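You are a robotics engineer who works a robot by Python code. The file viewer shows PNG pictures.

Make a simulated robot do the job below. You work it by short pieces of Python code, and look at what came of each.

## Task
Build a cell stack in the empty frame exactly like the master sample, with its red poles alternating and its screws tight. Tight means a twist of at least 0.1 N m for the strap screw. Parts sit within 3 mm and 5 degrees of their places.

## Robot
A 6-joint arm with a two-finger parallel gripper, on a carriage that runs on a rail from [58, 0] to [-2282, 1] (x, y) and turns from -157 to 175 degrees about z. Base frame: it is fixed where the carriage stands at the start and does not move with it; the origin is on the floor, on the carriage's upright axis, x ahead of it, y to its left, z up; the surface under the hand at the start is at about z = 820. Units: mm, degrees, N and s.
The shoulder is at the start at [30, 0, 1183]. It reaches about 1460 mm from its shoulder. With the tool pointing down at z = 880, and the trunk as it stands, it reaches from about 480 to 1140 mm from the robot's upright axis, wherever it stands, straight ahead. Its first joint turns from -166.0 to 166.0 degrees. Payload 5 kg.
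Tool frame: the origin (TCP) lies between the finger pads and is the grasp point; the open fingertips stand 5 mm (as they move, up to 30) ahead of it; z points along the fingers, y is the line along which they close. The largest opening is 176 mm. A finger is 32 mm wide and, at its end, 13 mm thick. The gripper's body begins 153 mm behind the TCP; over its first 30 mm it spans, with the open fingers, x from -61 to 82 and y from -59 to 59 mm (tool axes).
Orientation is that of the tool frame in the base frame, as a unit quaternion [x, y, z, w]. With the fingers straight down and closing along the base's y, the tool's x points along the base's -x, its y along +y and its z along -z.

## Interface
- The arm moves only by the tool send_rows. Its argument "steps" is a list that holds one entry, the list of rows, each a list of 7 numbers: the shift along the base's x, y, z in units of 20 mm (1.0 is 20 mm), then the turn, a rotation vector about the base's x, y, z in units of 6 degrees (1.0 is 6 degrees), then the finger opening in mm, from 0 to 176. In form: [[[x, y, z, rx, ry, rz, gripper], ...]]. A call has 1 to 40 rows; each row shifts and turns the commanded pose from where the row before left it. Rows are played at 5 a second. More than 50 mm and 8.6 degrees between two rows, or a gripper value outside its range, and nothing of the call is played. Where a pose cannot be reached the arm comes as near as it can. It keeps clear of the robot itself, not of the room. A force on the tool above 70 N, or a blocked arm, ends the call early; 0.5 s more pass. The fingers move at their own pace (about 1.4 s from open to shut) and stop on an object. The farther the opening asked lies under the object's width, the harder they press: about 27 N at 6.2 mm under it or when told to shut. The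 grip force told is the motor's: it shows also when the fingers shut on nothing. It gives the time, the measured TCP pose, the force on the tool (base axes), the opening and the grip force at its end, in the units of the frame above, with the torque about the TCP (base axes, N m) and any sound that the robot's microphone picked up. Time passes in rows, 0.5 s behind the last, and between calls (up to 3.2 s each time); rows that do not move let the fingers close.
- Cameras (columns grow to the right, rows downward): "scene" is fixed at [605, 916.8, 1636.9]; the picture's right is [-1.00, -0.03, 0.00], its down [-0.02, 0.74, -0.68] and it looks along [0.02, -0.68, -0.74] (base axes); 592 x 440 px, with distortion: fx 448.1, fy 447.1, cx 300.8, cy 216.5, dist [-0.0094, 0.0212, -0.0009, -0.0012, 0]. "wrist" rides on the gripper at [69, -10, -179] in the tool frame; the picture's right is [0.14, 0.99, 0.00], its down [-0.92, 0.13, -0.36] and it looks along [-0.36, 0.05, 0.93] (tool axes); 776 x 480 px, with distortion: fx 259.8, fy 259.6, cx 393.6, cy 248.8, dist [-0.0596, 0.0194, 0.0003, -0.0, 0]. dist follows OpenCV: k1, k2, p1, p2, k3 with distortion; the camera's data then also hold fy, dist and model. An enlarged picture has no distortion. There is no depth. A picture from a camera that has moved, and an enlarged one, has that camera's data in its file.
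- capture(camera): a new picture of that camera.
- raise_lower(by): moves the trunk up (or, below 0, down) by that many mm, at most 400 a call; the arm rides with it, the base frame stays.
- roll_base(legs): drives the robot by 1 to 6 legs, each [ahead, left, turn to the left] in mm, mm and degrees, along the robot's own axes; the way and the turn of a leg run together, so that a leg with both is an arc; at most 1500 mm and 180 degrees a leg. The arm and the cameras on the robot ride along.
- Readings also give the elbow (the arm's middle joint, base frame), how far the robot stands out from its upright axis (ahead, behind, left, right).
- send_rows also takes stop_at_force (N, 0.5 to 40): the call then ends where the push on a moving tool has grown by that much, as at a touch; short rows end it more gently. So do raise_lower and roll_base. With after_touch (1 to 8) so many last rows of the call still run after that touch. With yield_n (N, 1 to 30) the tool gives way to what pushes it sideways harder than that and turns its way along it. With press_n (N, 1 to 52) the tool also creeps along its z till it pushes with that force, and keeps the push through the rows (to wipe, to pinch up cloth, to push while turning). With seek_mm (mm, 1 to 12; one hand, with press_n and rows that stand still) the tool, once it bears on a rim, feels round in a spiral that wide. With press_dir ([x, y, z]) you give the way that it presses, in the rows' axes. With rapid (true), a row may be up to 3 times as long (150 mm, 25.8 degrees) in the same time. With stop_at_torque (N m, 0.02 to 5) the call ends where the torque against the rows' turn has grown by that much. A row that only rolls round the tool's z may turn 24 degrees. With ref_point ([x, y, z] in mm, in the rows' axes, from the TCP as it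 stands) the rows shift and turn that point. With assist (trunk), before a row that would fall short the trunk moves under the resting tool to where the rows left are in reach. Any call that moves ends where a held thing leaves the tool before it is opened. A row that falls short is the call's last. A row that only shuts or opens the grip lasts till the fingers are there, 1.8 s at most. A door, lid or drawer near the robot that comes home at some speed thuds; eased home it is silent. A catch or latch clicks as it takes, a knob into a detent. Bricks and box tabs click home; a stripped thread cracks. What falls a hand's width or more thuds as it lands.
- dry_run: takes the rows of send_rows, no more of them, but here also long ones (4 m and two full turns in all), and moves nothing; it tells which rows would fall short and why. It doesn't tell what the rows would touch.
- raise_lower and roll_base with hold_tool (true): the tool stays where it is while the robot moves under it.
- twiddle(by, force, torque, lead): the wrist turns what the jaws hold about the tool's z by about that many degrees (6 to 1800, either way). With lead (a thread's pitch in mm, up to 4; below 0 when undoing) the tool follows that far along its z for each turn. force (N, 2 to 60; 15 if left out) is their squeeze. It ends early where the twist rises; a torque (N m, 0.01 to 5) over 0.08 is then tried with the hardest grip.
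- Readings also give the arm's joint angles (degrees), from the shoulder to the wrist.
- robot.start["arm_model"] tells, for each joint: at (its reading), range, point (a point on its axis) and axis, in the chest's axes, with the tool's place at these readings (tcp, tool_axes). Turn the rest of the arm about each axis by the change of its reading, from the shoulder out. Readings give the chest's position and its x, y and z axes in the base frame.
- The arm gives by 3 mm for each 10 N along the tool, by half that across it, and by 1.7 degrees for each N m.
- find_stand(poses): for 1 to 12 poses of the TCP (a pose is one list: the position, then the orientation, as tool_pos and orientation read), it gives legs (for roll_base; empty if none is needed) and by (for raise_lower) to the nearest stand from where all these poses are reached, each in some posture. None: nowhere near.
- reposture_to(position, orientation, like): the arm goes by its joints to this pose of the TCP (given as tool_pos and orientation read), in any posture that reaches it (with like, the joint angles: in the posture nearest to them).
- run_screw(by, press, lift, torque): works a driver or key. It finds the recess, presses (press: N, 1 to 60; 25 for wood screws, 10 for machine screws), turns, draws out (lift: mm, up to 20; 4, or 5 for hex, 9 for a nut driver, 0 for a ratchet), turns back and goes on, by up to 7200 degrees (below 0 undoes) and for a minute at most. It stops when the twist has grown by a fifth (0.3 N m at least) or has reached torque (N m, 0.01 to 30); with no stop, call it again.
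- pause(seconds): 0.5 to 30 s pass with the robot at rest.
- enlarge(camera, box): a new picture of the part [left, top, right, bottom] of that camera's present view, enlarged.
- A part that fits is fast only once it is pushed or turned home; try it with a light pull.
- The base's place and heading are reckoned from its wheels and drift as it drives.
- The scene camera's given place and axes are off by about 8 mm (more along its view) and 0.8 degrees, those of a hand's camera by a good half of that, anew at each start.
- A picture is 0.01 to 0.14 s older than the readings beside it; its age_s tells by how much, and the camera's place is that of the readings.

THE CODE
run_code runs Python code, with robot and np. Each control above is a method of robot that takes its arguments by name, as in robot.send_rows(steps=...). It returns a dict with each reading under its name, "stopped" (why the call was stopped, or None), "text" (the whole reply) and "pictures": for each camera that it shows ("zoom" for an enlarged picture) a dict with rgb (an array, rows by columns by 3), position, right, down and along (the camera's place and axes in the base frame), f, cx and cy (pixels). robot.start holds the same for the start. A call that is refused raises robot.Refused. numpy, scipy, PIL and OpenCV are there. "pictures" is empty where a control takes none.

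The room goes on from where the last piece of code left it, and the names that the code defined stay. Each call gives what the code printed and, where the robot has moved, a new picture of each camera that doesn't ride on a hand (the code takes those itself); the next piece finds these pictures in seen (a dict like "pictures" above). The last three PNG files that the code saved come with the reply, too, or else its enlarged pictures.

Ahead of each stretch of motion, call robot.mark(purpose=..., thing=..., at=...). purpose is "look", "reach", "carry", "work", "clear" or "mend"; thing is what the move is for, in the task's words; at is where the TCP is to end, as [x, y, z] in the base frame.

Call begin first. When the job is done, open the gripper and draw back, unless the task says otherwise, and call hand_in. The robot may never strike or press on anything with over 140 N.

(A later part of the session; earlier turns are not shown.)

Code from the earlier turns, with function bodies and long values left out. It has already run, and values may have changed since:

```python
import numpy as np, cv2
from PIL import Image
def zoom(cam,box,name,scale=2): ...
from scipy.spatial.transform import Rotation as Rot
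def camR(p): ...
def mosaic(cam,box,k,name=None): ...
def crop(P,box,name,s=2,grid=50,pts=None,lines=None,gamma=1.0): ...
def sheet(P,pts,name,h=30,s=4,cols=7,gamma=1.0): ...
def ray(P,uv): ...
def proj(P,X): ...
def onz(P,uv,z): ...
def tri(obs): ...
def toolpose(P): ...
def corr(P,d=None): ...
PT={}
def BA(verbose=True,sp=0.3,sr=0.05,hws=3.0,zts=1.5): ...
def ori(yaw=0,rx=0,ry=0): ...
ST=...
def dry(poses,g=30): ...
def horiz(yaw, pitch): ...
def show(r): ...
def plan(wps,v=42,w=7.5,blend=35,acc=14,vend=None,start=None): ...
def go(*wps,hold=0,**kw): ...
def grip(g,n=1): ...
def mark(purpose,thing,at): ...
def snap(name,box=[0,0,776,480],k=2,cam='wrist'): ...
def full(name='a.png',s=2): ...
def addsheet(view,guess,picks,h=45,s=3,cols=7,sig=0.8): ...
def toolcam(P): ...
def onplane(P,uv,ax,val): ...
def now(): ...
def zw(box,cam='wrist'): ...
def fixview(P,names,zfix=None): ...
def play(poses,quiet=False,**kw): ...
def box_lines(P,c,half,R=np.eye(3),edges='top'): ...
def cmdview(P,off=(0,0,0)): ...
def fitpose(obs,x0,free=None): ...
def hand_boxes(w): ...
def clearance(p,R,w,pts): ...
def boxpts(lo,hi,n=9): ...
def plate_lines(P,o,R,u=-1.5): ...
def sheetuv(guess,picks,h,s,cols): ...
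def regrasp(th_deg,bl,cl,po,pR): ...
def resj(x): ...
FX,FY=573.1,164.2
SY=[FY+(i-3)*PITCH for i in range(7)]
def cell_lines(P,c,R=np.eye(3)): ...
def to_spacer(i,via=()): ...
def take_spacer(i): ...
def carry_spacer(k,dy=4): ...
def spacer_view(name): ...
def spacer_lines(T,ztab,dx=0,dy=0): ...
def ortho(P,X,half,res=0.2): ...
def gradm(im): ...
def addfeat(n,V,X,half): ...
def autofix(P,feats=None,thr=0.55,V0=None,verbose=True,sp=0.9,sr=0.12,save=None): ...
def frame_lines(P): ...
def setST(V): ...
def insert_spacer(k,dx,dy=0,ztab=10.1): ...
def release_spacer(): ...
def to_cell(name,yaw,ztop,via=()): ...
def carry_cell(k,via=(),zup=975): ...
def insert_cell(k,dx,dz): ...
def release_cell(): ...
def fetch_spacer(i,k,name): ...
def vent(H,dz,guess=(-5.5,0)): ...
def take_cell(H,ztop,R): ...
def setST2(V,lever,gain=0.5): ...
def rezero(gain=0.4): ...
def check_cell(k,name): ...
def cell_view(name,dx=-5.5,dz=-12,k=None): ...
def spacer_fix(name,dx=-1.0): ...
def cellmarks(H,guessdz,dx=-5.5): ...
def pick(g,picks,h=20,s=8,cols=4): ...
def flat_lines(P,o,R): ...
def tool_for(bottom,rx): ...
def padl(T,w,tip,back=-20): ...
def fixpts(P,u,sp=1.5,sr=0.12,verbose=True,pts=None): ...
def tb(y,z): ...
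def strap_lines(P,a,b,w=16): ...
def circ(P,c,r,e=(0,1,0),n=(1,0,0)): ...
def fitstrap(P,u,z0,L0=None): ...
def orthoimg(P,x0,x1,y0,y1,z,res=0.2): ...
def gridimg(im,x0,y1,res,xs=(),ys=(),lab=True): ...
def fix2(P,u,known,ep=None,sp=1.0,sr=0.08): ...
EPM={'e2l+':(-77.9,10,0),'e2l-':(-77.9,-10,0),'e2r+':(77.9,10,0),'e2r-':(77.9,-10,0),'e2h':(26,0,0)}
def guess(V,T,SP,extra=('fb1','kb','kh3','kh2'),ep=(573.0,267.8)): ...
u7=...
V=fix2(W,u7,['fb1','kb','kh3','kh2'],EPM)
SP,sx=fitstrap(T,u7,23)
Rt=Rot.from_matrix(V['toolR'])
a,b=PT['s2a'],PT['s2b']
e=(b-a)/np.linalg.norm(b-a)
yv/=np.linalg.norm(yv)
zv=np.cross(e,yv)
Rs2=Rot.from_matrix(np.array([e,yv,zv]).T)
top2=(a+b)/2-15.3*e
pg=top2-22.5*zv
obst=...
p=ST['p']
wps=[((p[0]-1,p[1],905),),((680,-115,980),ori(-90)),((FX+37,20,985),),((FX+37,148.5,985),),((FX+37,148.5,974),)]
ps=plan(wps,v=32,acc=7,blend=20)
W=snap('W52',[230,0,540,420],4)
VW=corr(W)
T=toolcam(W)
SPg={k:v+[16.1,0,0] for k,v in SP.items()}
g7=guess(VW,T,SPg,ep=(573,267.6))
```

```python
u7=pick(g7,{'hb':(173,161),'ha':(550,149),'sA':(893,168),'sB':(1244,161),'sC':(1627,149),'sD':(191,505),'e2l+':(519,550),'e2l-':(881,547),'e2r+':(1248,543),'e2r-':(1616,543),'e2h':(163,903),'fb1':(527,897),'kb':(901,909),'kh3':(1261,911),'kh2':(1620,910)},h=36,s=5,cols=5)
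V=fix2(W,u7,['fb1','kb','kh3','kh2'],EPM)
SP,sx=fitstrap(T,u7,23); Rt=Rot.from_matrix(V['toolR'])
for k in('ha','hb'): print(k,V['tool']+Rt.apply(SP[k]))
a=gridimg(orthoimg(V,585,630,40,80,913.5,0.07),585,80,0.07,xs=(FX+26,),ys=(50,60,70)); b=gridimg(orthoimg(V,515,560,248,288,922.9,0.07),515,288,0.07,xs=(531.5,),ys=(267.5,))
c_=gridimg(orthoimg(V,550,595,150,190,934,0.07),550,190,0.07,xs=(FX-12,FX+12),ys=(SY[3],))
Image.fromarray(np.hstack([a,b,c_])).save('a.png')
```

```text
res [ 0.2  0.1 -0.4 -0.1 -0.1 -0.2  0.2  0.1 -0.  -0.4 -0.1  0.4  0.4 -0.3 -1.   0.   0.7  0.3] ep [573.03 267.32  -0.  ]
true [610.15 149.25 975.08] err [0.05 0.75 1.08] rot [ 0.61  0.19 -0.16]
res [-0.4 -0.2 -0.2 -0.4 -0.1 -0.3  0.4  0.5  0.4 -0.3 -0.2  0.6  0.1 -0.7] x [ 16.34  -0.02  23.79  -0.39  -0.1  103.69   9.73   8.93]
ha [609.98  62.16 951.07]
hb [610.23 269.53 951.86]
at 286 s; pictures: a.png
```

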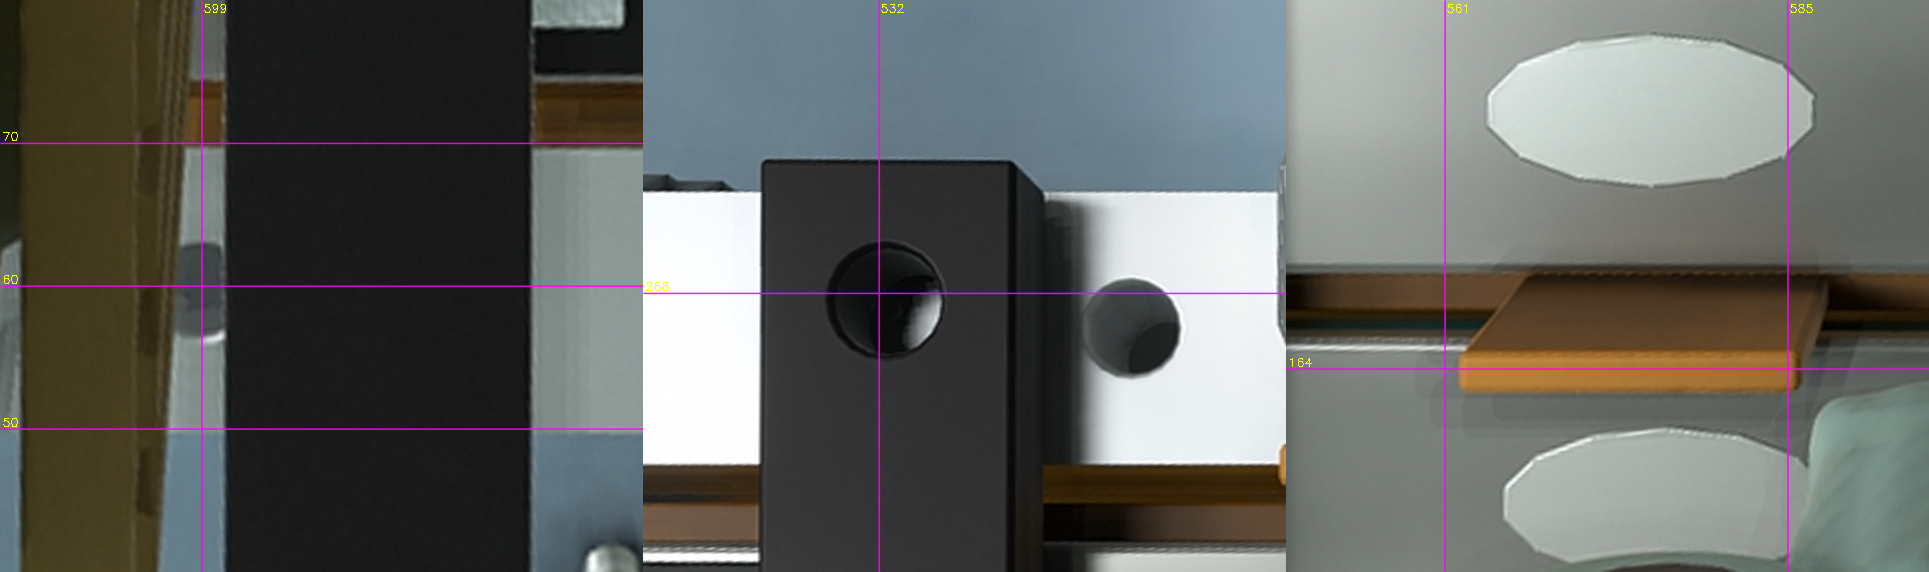

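```python
p=ST['p'].copy(); t0=V['tool'].copy()
mark('carry','strap',(610.1,146.9,946.5))
r=go((p+[0.1,-2.35,-9],),(p+[0.1,-2.35,-29.2],),v=7,vend=2.5,blend=3,stop_at_force=3,hold=1); now(); print('true z approx',t0[2]+ST['p'][2]-p[2], ST['last'].get('mean force'))
W=snap('W53',[210,0,540,430],4); VW=corr(W); T=toolcam(W)
S=mosaic('scene',[290,150,375,240],6); crop(S,[0,0,S['rgb'].shape[1],S['rgb'].shape[0]],'b.png',s=1.6,grid=0,gamma=0.7)
g7=guess(VW,T,SP,ep=(573,267.4)); sheet(W,g7,'a.png',h=36,s=5,cols=5,gamma=0.6)
```

```text
t 287.4 pos [609.8, 146.8, 945.5] err [-0.4   0.65  0.7 ] rot [ 0.41  0.24 -0.16] F [-0.4, -0.5, -1.1] T [-0.04, -0.03, 0.02] w 18.0 gf 26.3 stop None {}
rest pose [609.47 146.87 947.1 ] err [-0.73  0.72  2.3 ] rot [ 0.49  0.35 -0.02]
true z approx 945.8764977789933 None
at 287 s; pictures: scene, b.png, a.png
```

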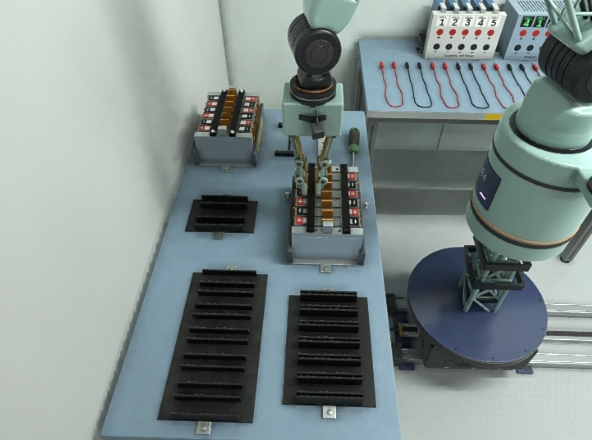

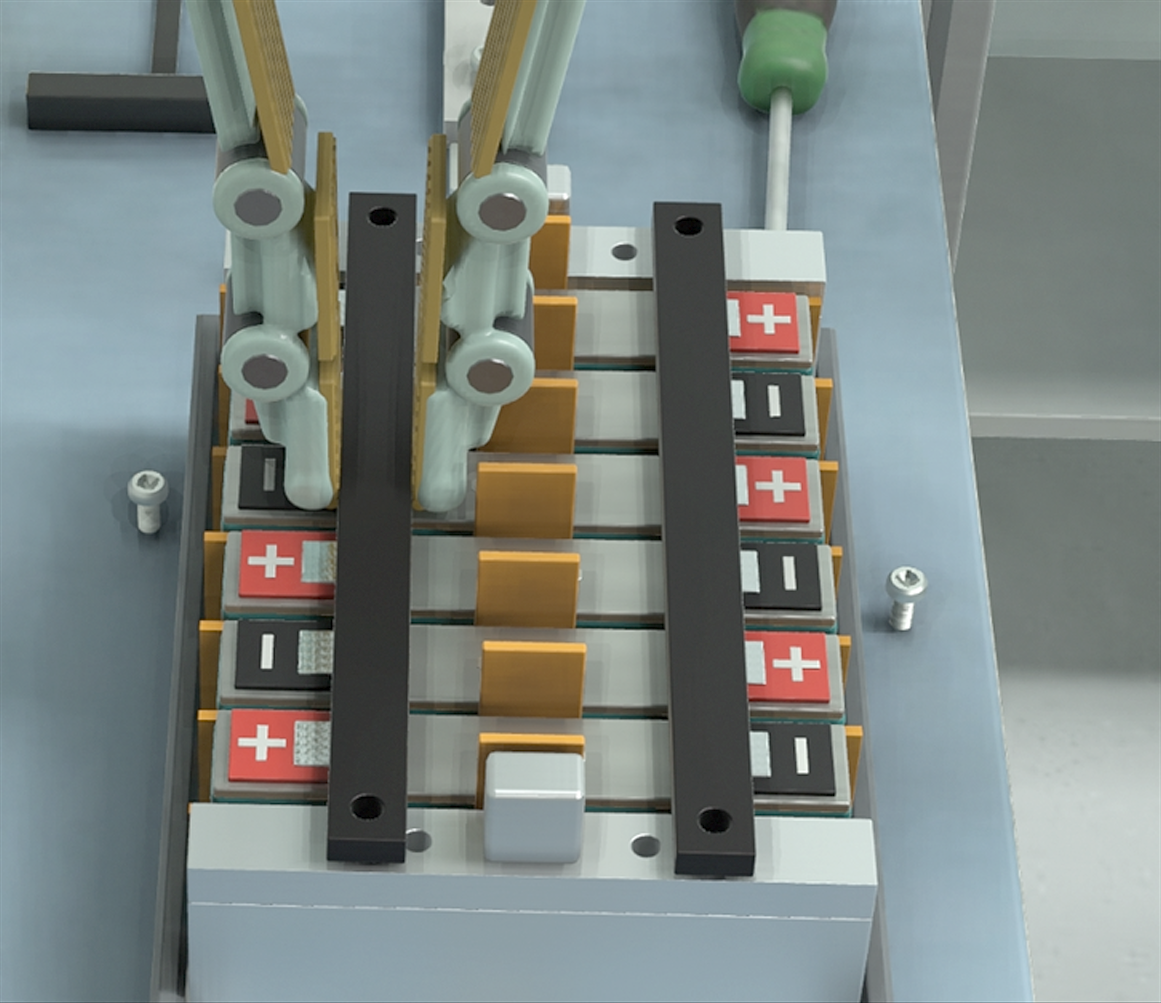

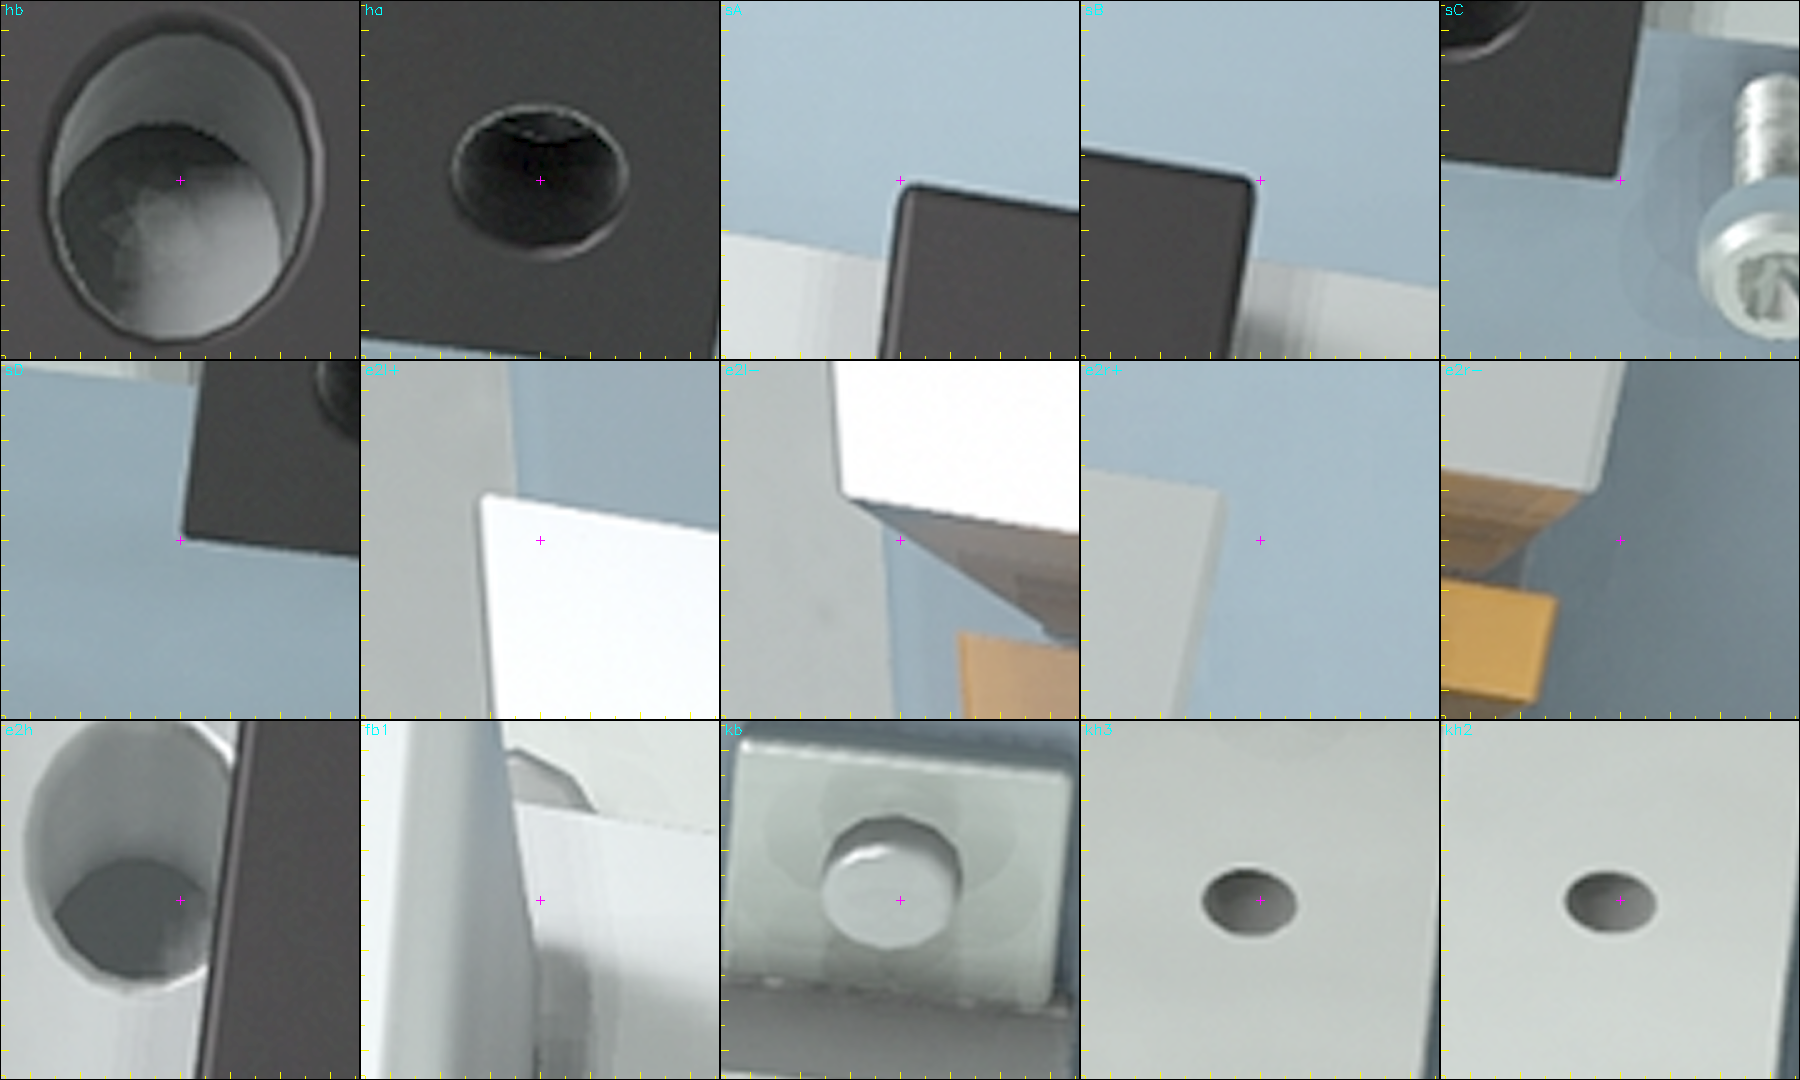

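```python
u7=pick(g7,{'hb':(184,180),'ha':(540,182),'sA':(899,181),'sB':(1260,175),'sC':(1616,181),'sD':(181,538),'e2l+':(479,491),'e2l-':(842,495),'e2r+':(1227,490),'e2r-':(1597,493),'e2h':(136,848),'kb':(890,896),'kh3':(1250,903),'kh2':(1611,902)},h=36,s=5,cols=5)
V=fix2(W,u7,['kb','kh3','kh2'],EPM)
SP,sx=fitstrap(T,u7,23); Rt=Rot.from_matrix(V['toolR'])
for k in('ha','hb'): print(k,V['tool']+Rt.apply(SP[k]))
a=gridimg(orthoimg(V,585,630,40,80,913.5,0.07),585,80,0.07,xs=(FX+26,),ys=(50,60,70)); b=gridimg(orthoimg(V,515,560,248,288,922.9,0.07),515,288,0.07,xs=(531.5,),ys=(267.5,))
c_=gridimg(orthoimg(V,585,630,248,288,913.5,0.07),585,288,0.07,xs=(FX+26,),ys=(267.5,))
Image.fromarray(np.hstack([a,b,c_])).save('a.png')
```

```text
res [ 0.1  0.6  0.1 -0.4 -0.1 -0.1 -0.1 -0.3  0.1  0.2  0.4 -0.6 -1.4  0.1  0.7  0.6] ep [572.14 267.65   0.1 ]
true [610.06 146.22 946.56] err [-0.14  0.07  1.76] rot [ 0.5   0.36 -0.01]
res [-0.7 -0.1 -0.2 -0.2  0.2 -0.6  0.4  0.7  0.6 -0.2 -0.3  0.4  0.1 -0.7] x [ 16.18  -0.03  23.55  -0.18  -0.09 103.69   9.72   8.93]
ha [610.03  58.92 922.57]
hb [609.74 266.29 923.73]
at 287 s; pictures: a.png
```

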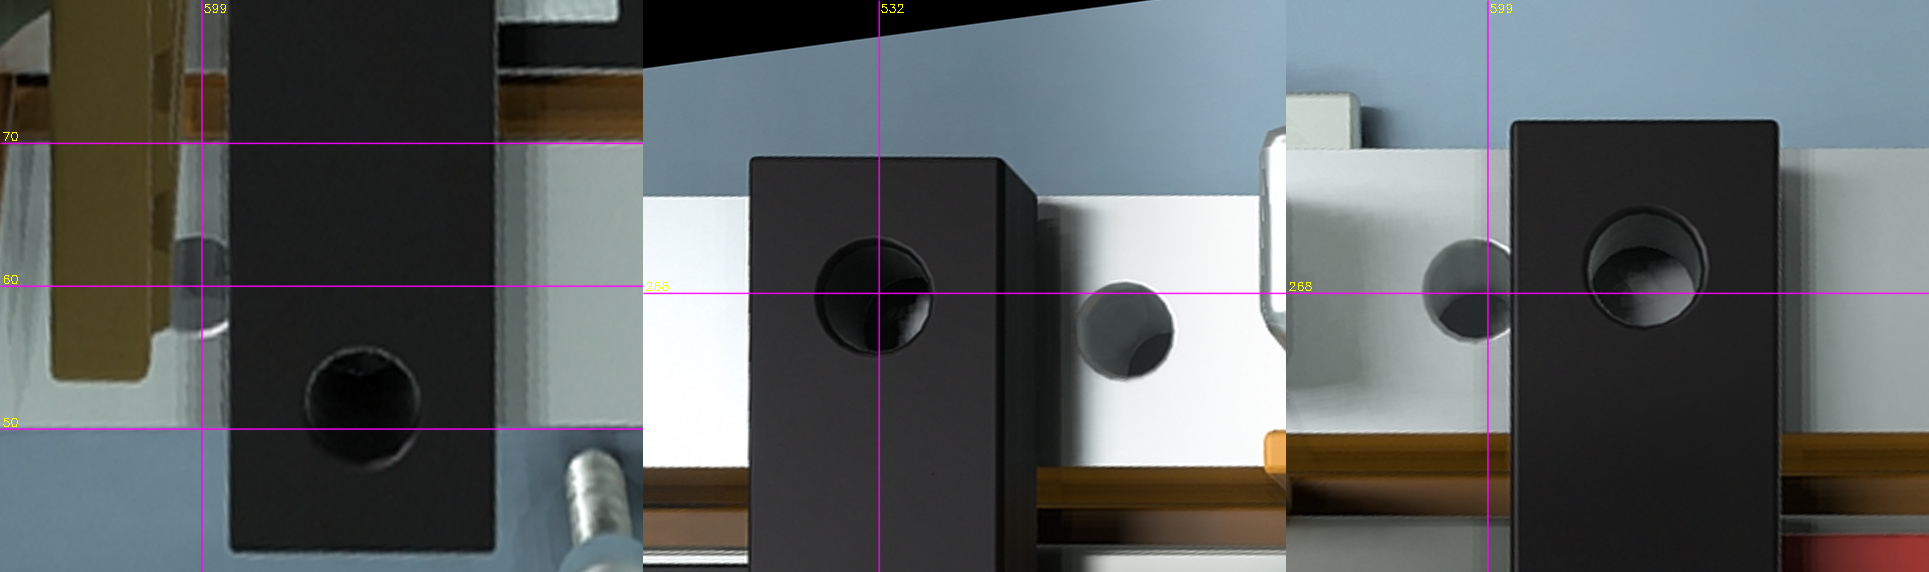

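```python
r=go((ST['p']+[0,1.3,-0.5],),v=3,hold=1); now()
W=snap('W54',[210,0,540,430],4); VW=corr(W); T=toolcam(W)
Vg=dict(V); Vg['position']=V['position']+[0,1.3,-0.5]; Vg['cx'],Vg['cy']=W['cx'],W['cy']
g7=guess(Vg,T,SP,ep=(572.14,267.65)); sheet(W,g7,'a.png',h=36,s=5,cols=5,gamma=0.6)
```

```text
t 287.8 pos [610.7, 150.2, 946.1] err [0.5  2.75 1.8 ] rot [ 0.4   0.24 -0.24] F [1.0, -0.1, 0.1] T [-0.11, 0.07, -0.04] w 18.0 gf 26.3 stop None {}
rest pose [610.7  147.62 945.26] err [0.5  0.17 0.96] rot [ 0.45  0.24 -0.13]
at 288 s; pictures: scene, a.png
```

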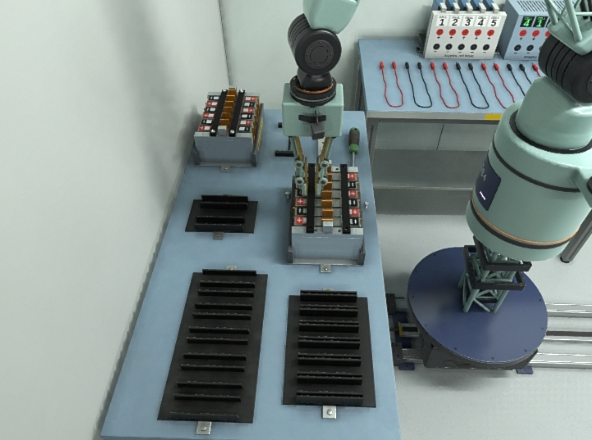

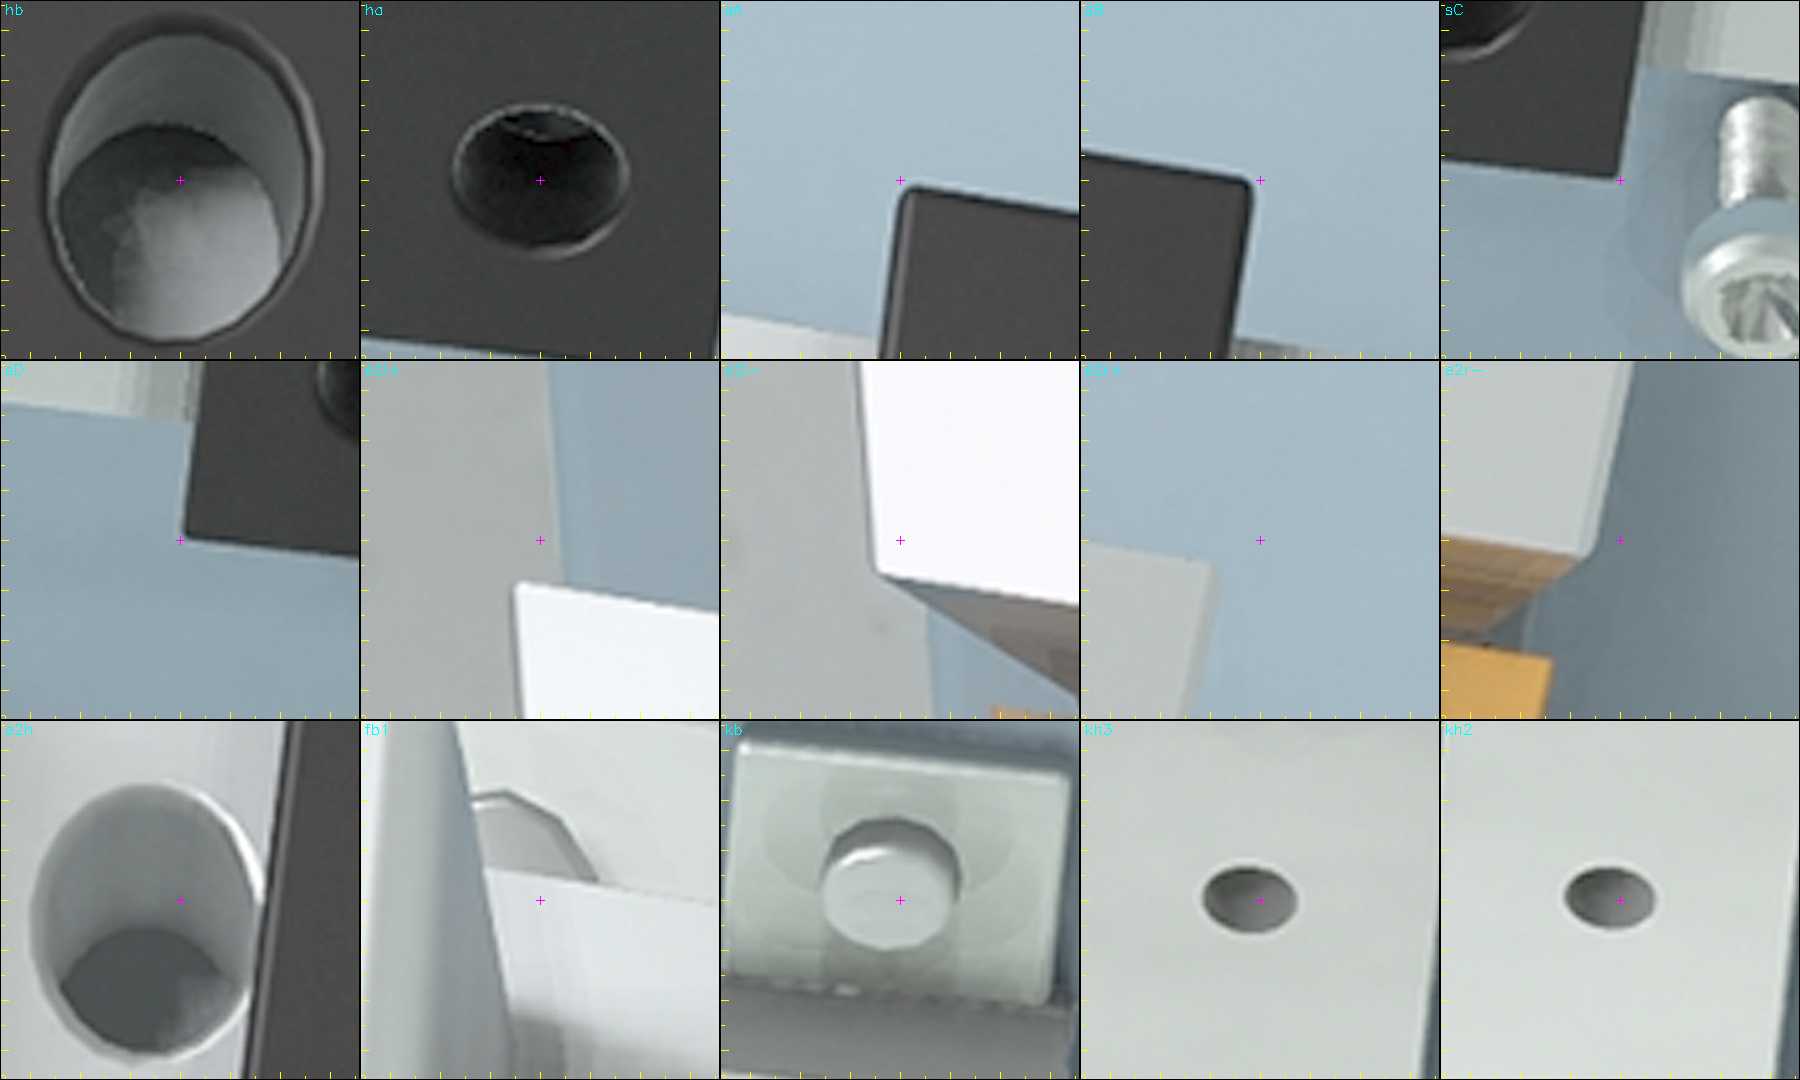

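```python
u7=pick(g7,{'hb':(184,181),'ha':(541,181),'sA':(899,183),'sB':(1258,178),'sC':(1617,181),'sD':(182,539),'e2l+':(513,579),'e2l-':(875,572),'e2r+':(1223,565),'e2r-':(1593,559),'e2h':(146,922),'kb':(890,897),'kh3':(1250,900),'kh2':(1611,898)},h=36,s=5,cols=5)
V=fix2(W,u7,['kb','kh3','kh2'],EPM)
SP,sx=fitstrap(T,u7,23); Rt=Rot.from_matrix(V['toolR'])
for k in('ha','hb'): print(k,V['tool']+Rt.apply(SP[k]))
a=gridimg(orthoimg(V,585,630,40,80,913.5,0.07),585,80,0.07,xs=(FX+26,),ys=(50,60,70)); b=gridimg(orthoimg(V,515,560,248,288,922.9,0.07),515,288,0.07,xs=(531.5,),ys=(267.5,))
c_=gridimg(orthoimg(V,585,630,248,288,913.5,0.07),585,288,0.07,xs=(FX+26,),ys=(267.5,))
Image.fromarray(np.hstack([a,b,c_])).save('a.png')
```

```text
res [-0.3  0.3  0.2 -0.3  0.2  0.1 -0.2 -0.5 -0.   0.4  0.4 -0.6 -1.   0.1  0.7  0.7] ep [572.55 266.96   0.04]
true [611.07 147.57 946.23] err [0.87 0.12 1.93] rot [ 0.5   0.26 -0.1 ]
res [-0.8 -0.1 -0.2 -0.1  0.2 -0.4  0.4  0.6  0.6 -0.2 -0.4  0.2  0.1 -0.7] x [ 16.17  -0.02  23.55  -0.19  -0.09 103.69   9.71   8.93]
ha [610.94  60.26 922.26]
hb [610.99 267.63 923.38]
at 288 s; pictures: a.png
```

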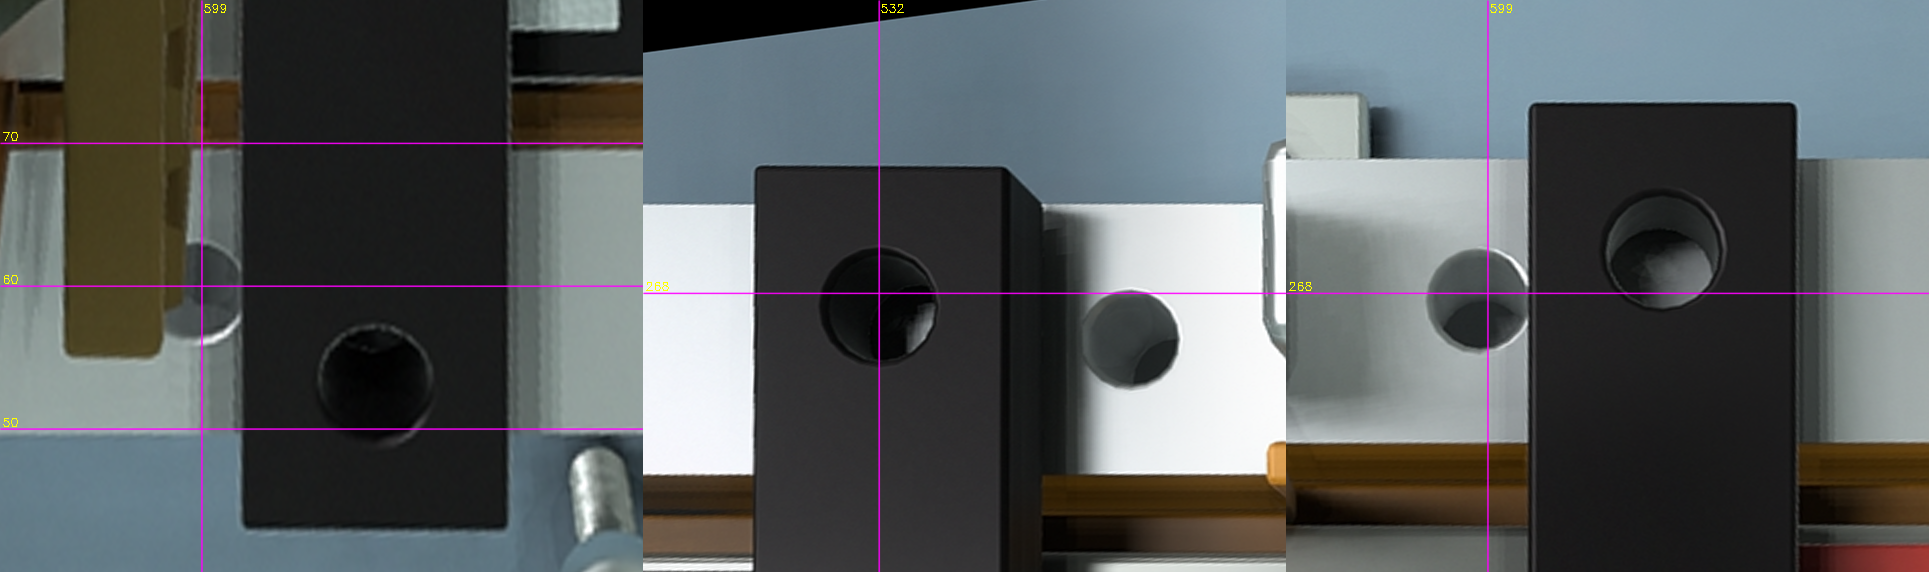

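```python
mark('clear','strap',ST['p']+[0,0,30]); grip(22,1)
ST['p']=V['tool']+[-0.3,0,-0.5]; ST['R']=ori(-90,0.25,0.13)
p=ST['p']
mark('reach','straps',(572.8,163.6,943))
wps=[((p[0],p[1],976),None,22),((578,161,976),ori(-90),114),((572.8,163.6,956),)]
ps=plan(wps,v=16,acc=7,blend=8); print([(q[0].round(0).tolist(),q[2]) for q in ps])
```

```text
t 288.6 pos [610.4, 150.1, 946.1] err [0.2  2.65 1.8 ] rot [ 0.4   0.4  -0.08] F [-0.5, 0.4, -0.7] T [-0.02, 0.02, -0.02] w 22.2 gf 0.0 stop None {}
[([611.0, 148.0, 950.0], 22), ([611.0, 148.0, 960.0], 22), ([610.0, 148.0, 973.0], 22), ([599.0, 152.0, 976.0], 114), ([585.0, 158.0, 976.0], 114), ([576.0, 162.0, 969.0], 114), ([574.0, 163.0, 960.0], 114), ([573.0, 164.0, 956.0], 114)]
at 289 s; pictures: scene
```

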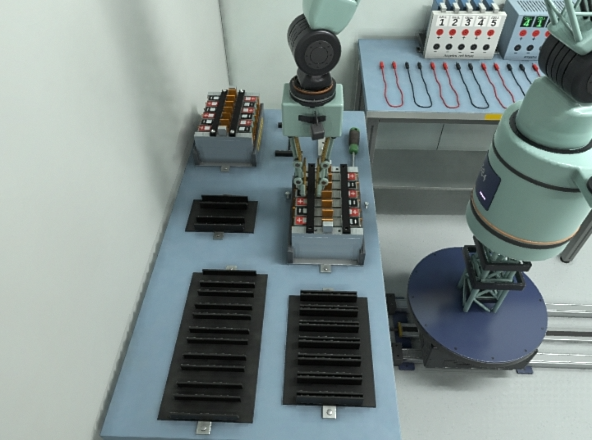

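```python
wps=[((p[0],p[1],979),None,22),((576,162,979),ori(-90),114),((572.8,163.6,955),)]
ps=plan(wps,v=15,acc=7,blend=8); i0=[i for i,q in enumerate(ps) if q[2]==114][0]; ps[i0]=(ps[i0][0],ps[i0][1],22)
print([(q[0].round(0).tolist(),q[2]) for q in ps])
play(ps+[ps[-1]]*2); now()
W=snap('W55',[200,0,590,430],4); VW=corr(W); T=toolcam(W)
crop(W,[0,0,W['rgb'].shape[1],W['rgb'].shape[0]],'b.png',s=0.75,grid=100,gamma=0.7)
def guessS(V,xs=(531.5,611),z=922.8,ep=(572.9,267.5),extra=('kb','kh3','kh2')):
    g={k:tuple(proj(V,np.r_[ep,913.5]+m)) for k,m in EPM.items() if k!='e2h'}; g.update({k:tuple(proj(V,PT[k])) for k in extra})
    g['e1l']=tuple(proj(V,(572.9-77.9,50,913.5))); g['e1r']=tuple(proj(V,(572.9+77.9,50,913.5)))
    for n,x in zip('LR',xs):
        g[n+'b']=tuple(proj(V,(x,267.5,z))); g[n+'a']=tuple(proj(V,(x,60,z)))
    return g
g7=guessS(VW); w=ST['last']['width']; g7['tipL']=tuple(proj(T,(16,-w/2,25))); g7['tipR']=tuple(proj(T,(16,w/2,25)))
sheet(W,g7,'a.png',h=36,s=5,cols=5,gamma=0.6)
```

```text
[([611.0, 148.0, 950.0], 22), ([611.0, 148.0, 960.0], 22), ([611.0, 148.0, 973.0], 22), ([604.0, 150.0, 979.0], 22), ([591.0, 156.0, 979.0], 114), ([579.0, 161.0, 978.0], 114), ([575.0, 163.0, 969.0], 114), ([573.0, 163.0, 959.0], 114), ([573.0, 164.0, 955.0], 114)]
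t 291.0 pos [572.4, 165.0, 953.6] err [-0.4  1.4 -1.4] rot [-0.16  0.16 -0.  ] F [-0.4, 0.3, 0.3] T [-0.02, 0.0, -0.01] w 114.5 gf 0.0 stop None {}
rest pose [572.29 165.41 954.94] err [-0.51  1.81 -0.06] rot [-0.11  0.16  0.  ]
at 291 s; pictures: scene, b.png, a.png
```

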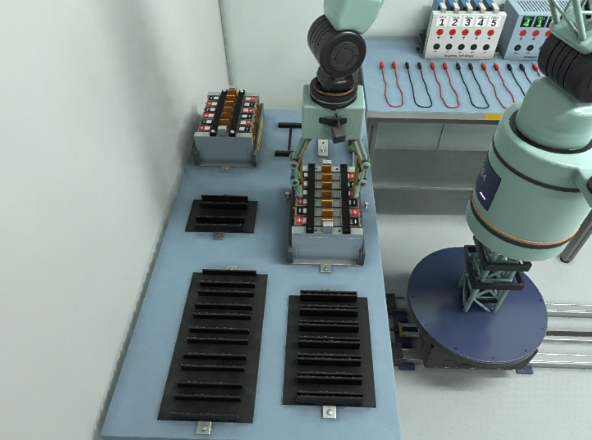

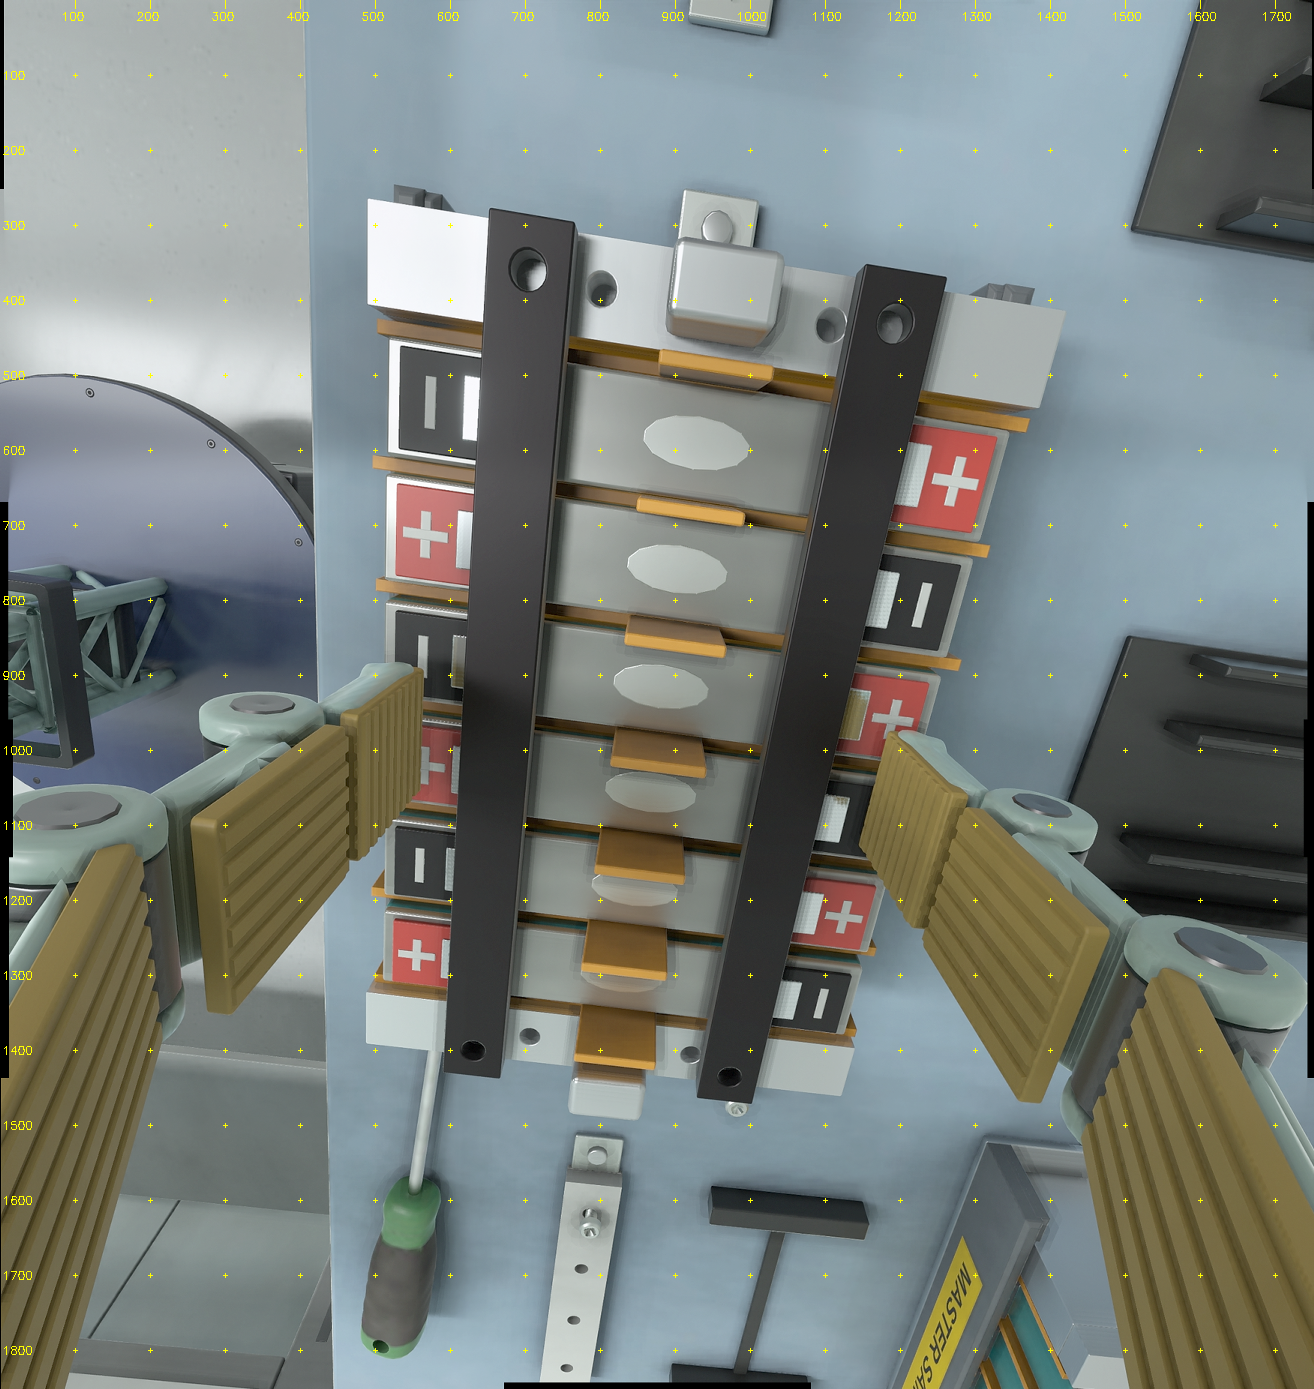

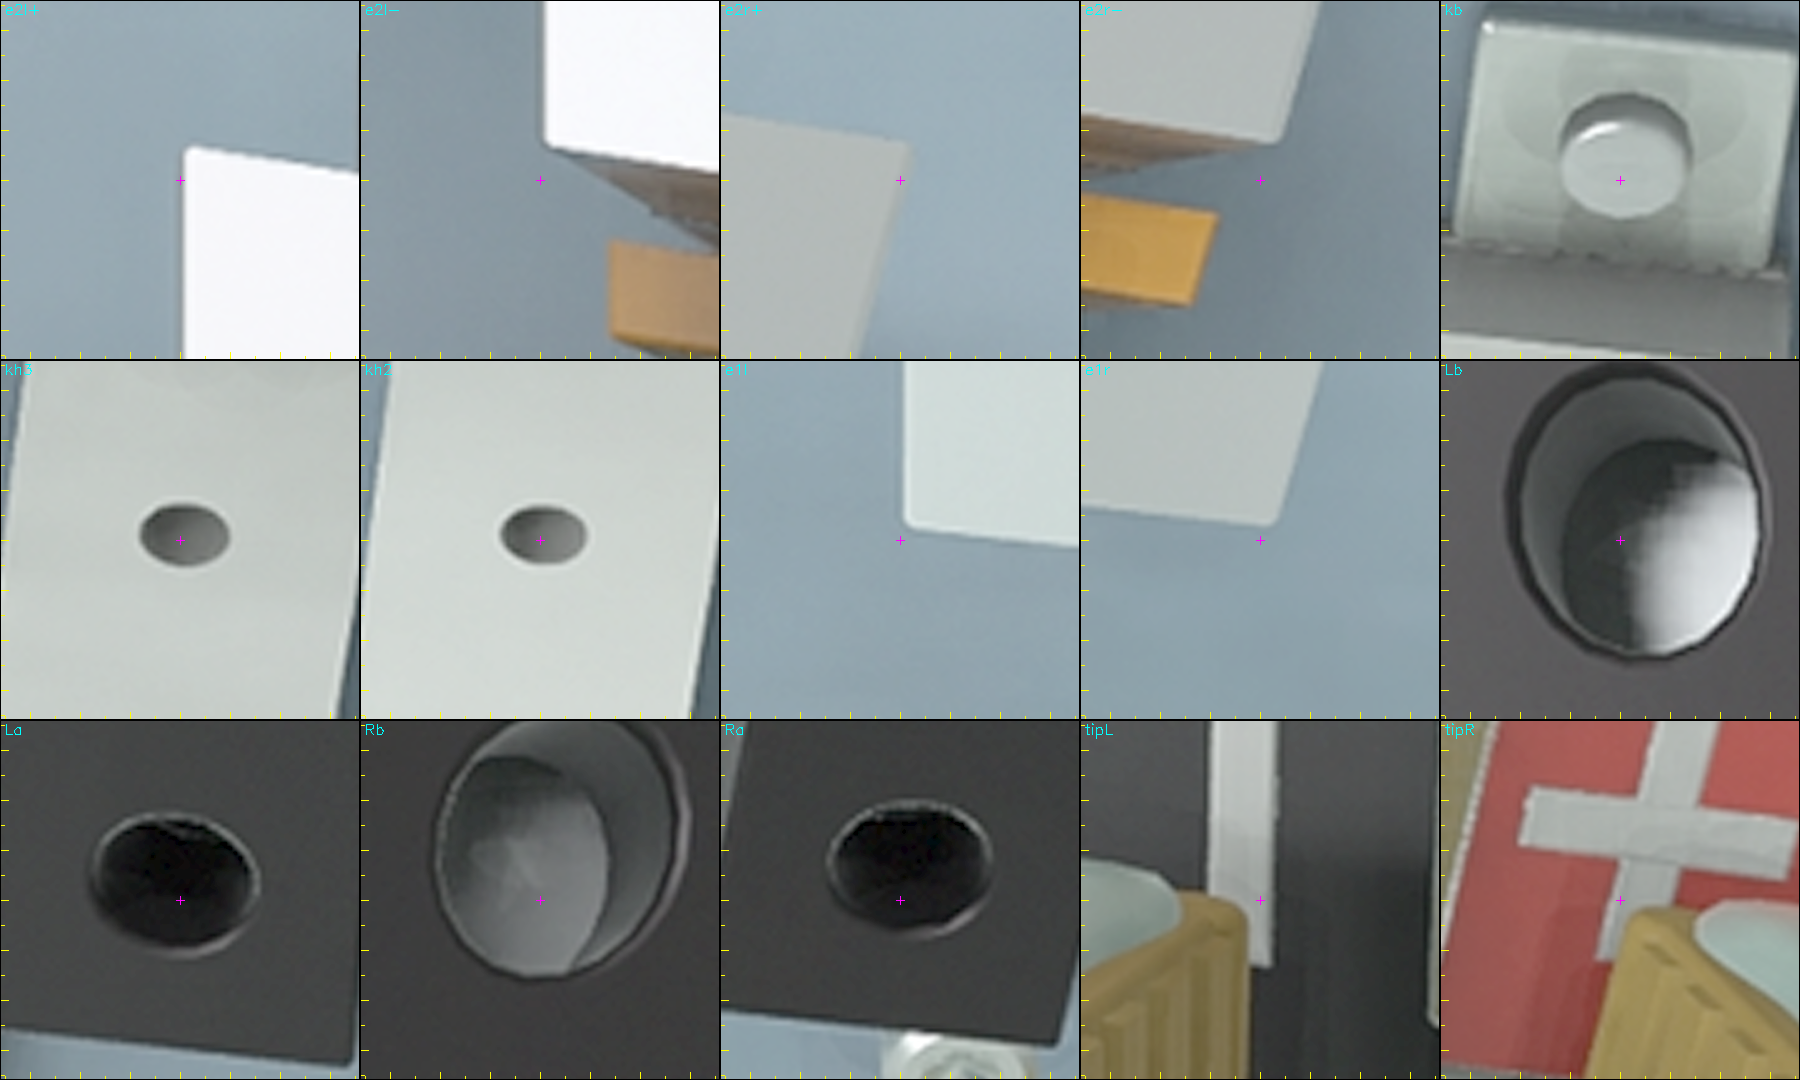

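```python
u7=pick(g7,{'e2l+':(184,145),'e2l-':(544,146),'e2r+':(913,143),'e2r-':(1281,145),'kb':(1626,169),'kh3':(185,535),'kh2':(544,535),'e1l':(904,526),'e1r':(1277,527),'Lb':(1638,512),'La':(174,886),'Rb':(563,833),'Ra':(910,870)},h=36,s=5,cols=5)
EP4={k:m for k,m in EPM.items() if k!='e2h'}
V=fix2(W,u7,['kb','kh3','kh2'],EP4)
for k in('e1l','e1r'): print(k,onz(V,u7[k],913.5))
for k in('La','Lb','Ra','Rb'): print(k,onz(V,u7[k],922.8))
def holes_img(V,z,name='a.png',res=0.06):
    rows=[]
    for y in(267.5,60):
        rows.append(np.hstack([gridimg(orthoimg(V,x-22,x+22,y-14,y+14,z,res),x-22,y+14,res,xs=(x,),ys=(y,)) for x in(FX-26.2,FX+25.8)]))
    Image.fromarray((255*(np.vstack(rows)/255.)**0.7).astype(np.uint8)).save(name)
holes_img(V,913.5)
```

```text
res [-0.2  0.6 -0.  -0.3  0.1 -0.2  0.  -0.2  0.1  0.3  0.7 -0.2 -1.   0.1] ep [572.8  267.6    0.05]
true [572.02 164.46 954.85] err [-0.78  0.86 -0.15] rot [-0.1   0.17 -0.  ]
e1l [494.94  50.02 913.5 ]
e1r [651.12  50.07 913.5 ]
La [530.92  59.91 922.8 ]
Lb [531.75 267.37 922.8 ]
Ra [610.85  60.96 922.8 ]
Rb [610.98 268.48 922.8 ]
at 291 s; pictures: a.png
```

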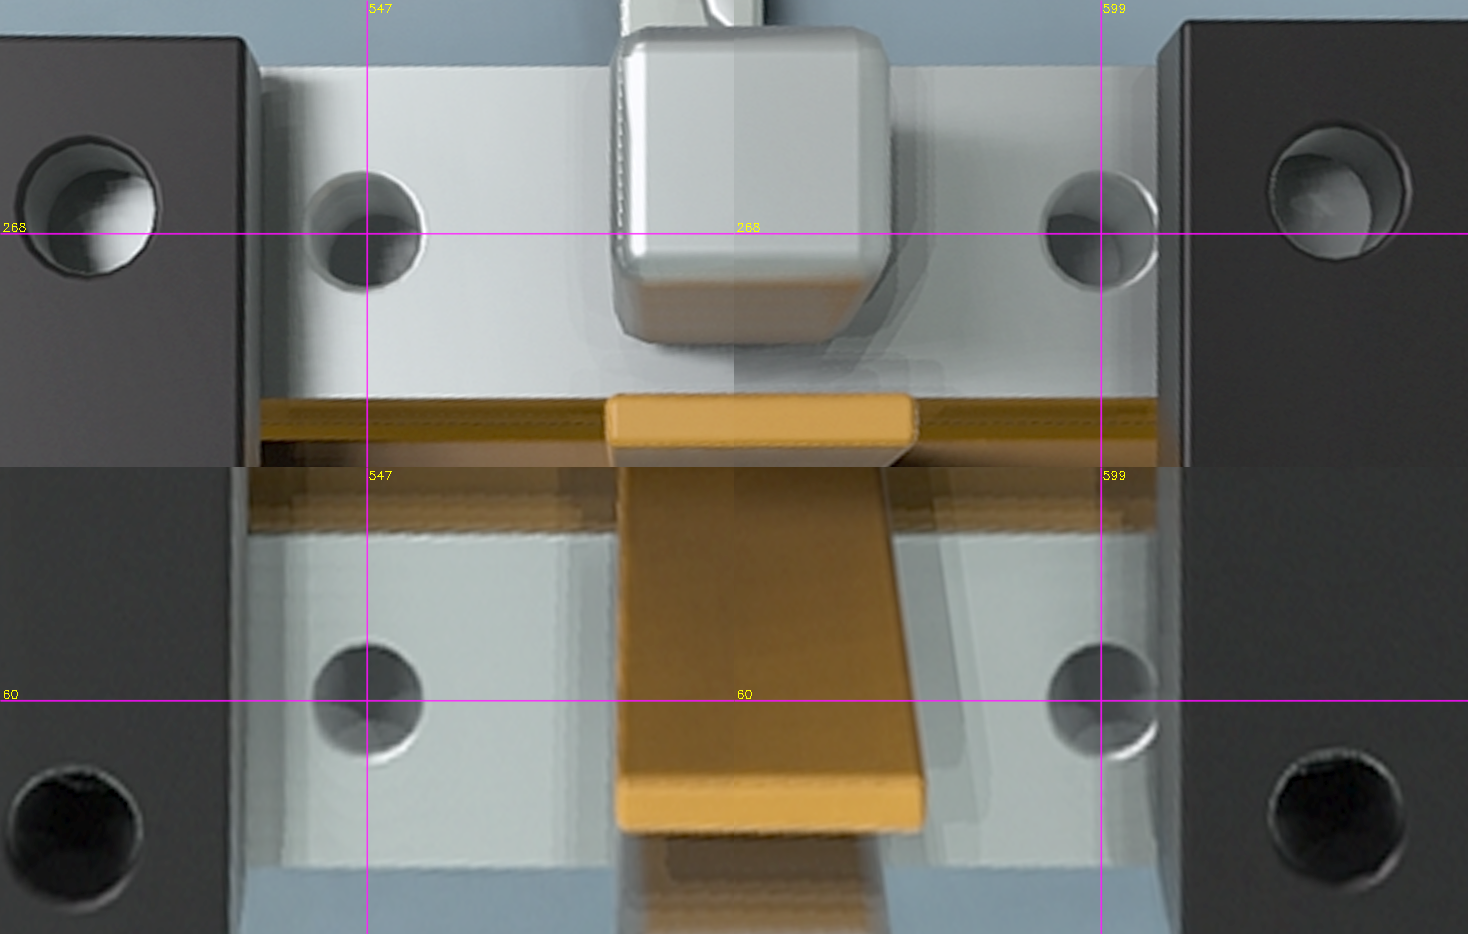

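```python
p=ST['p']+[0.9,0,-9.5]
mark('work','straps',(572.9,164.2,945.3))
ps=plan([(p,None,108)],v=7,vend=3)
ps+=[(p,ST['R'],g) for g in(103,98,93,88,83,78,74,74)]
r=play(ps,stop_at_force=6); now()
W=snap('W56',[200,0,590,430],4); VW=corr(W); T=toolcam(W)
crop(W,[300,200,1500,1700],'b.png',s=0.8,grid=100,gamma=0.7)
g7=guessS(VW,xs=(544.9,600.9),z=921.5); w=ST['last']['width']; g7['tipL']=tuple(proj(T,(16,-w/2,28))); g7['tipR']=tuple(proj(T,(16,w/2,28)))
sheet(W,g7,'a.png',h=36,s=5,cols=5,gamma=0.6)
```

```text
STOPPED: stopped in row 11: the force on the tool changed by as much as was asked; the commanded pose now lies on the row's line, as far along as the tool got
t 294.9 pos [574.6, 164.4, 944.7] err [0.82 0.8  0.08] rot [-0.08  0.41 -0.  ] F [-0.1, 0.0, 0.1] T [0.03, -0.06, 0.03] w 74.0 gf 0.1 stop stopped in row 11: the force on the tool changed by as much as was asked; the commanded pose now lies on the row's line, as far along as the tool got {}
rest pose [574.25 163.47 945.89] err [ 0.47 -0.13  1.27] rot [-0.08  0.32 -0.03]
at 295 s; pictures: scene, b.png, a.png
```

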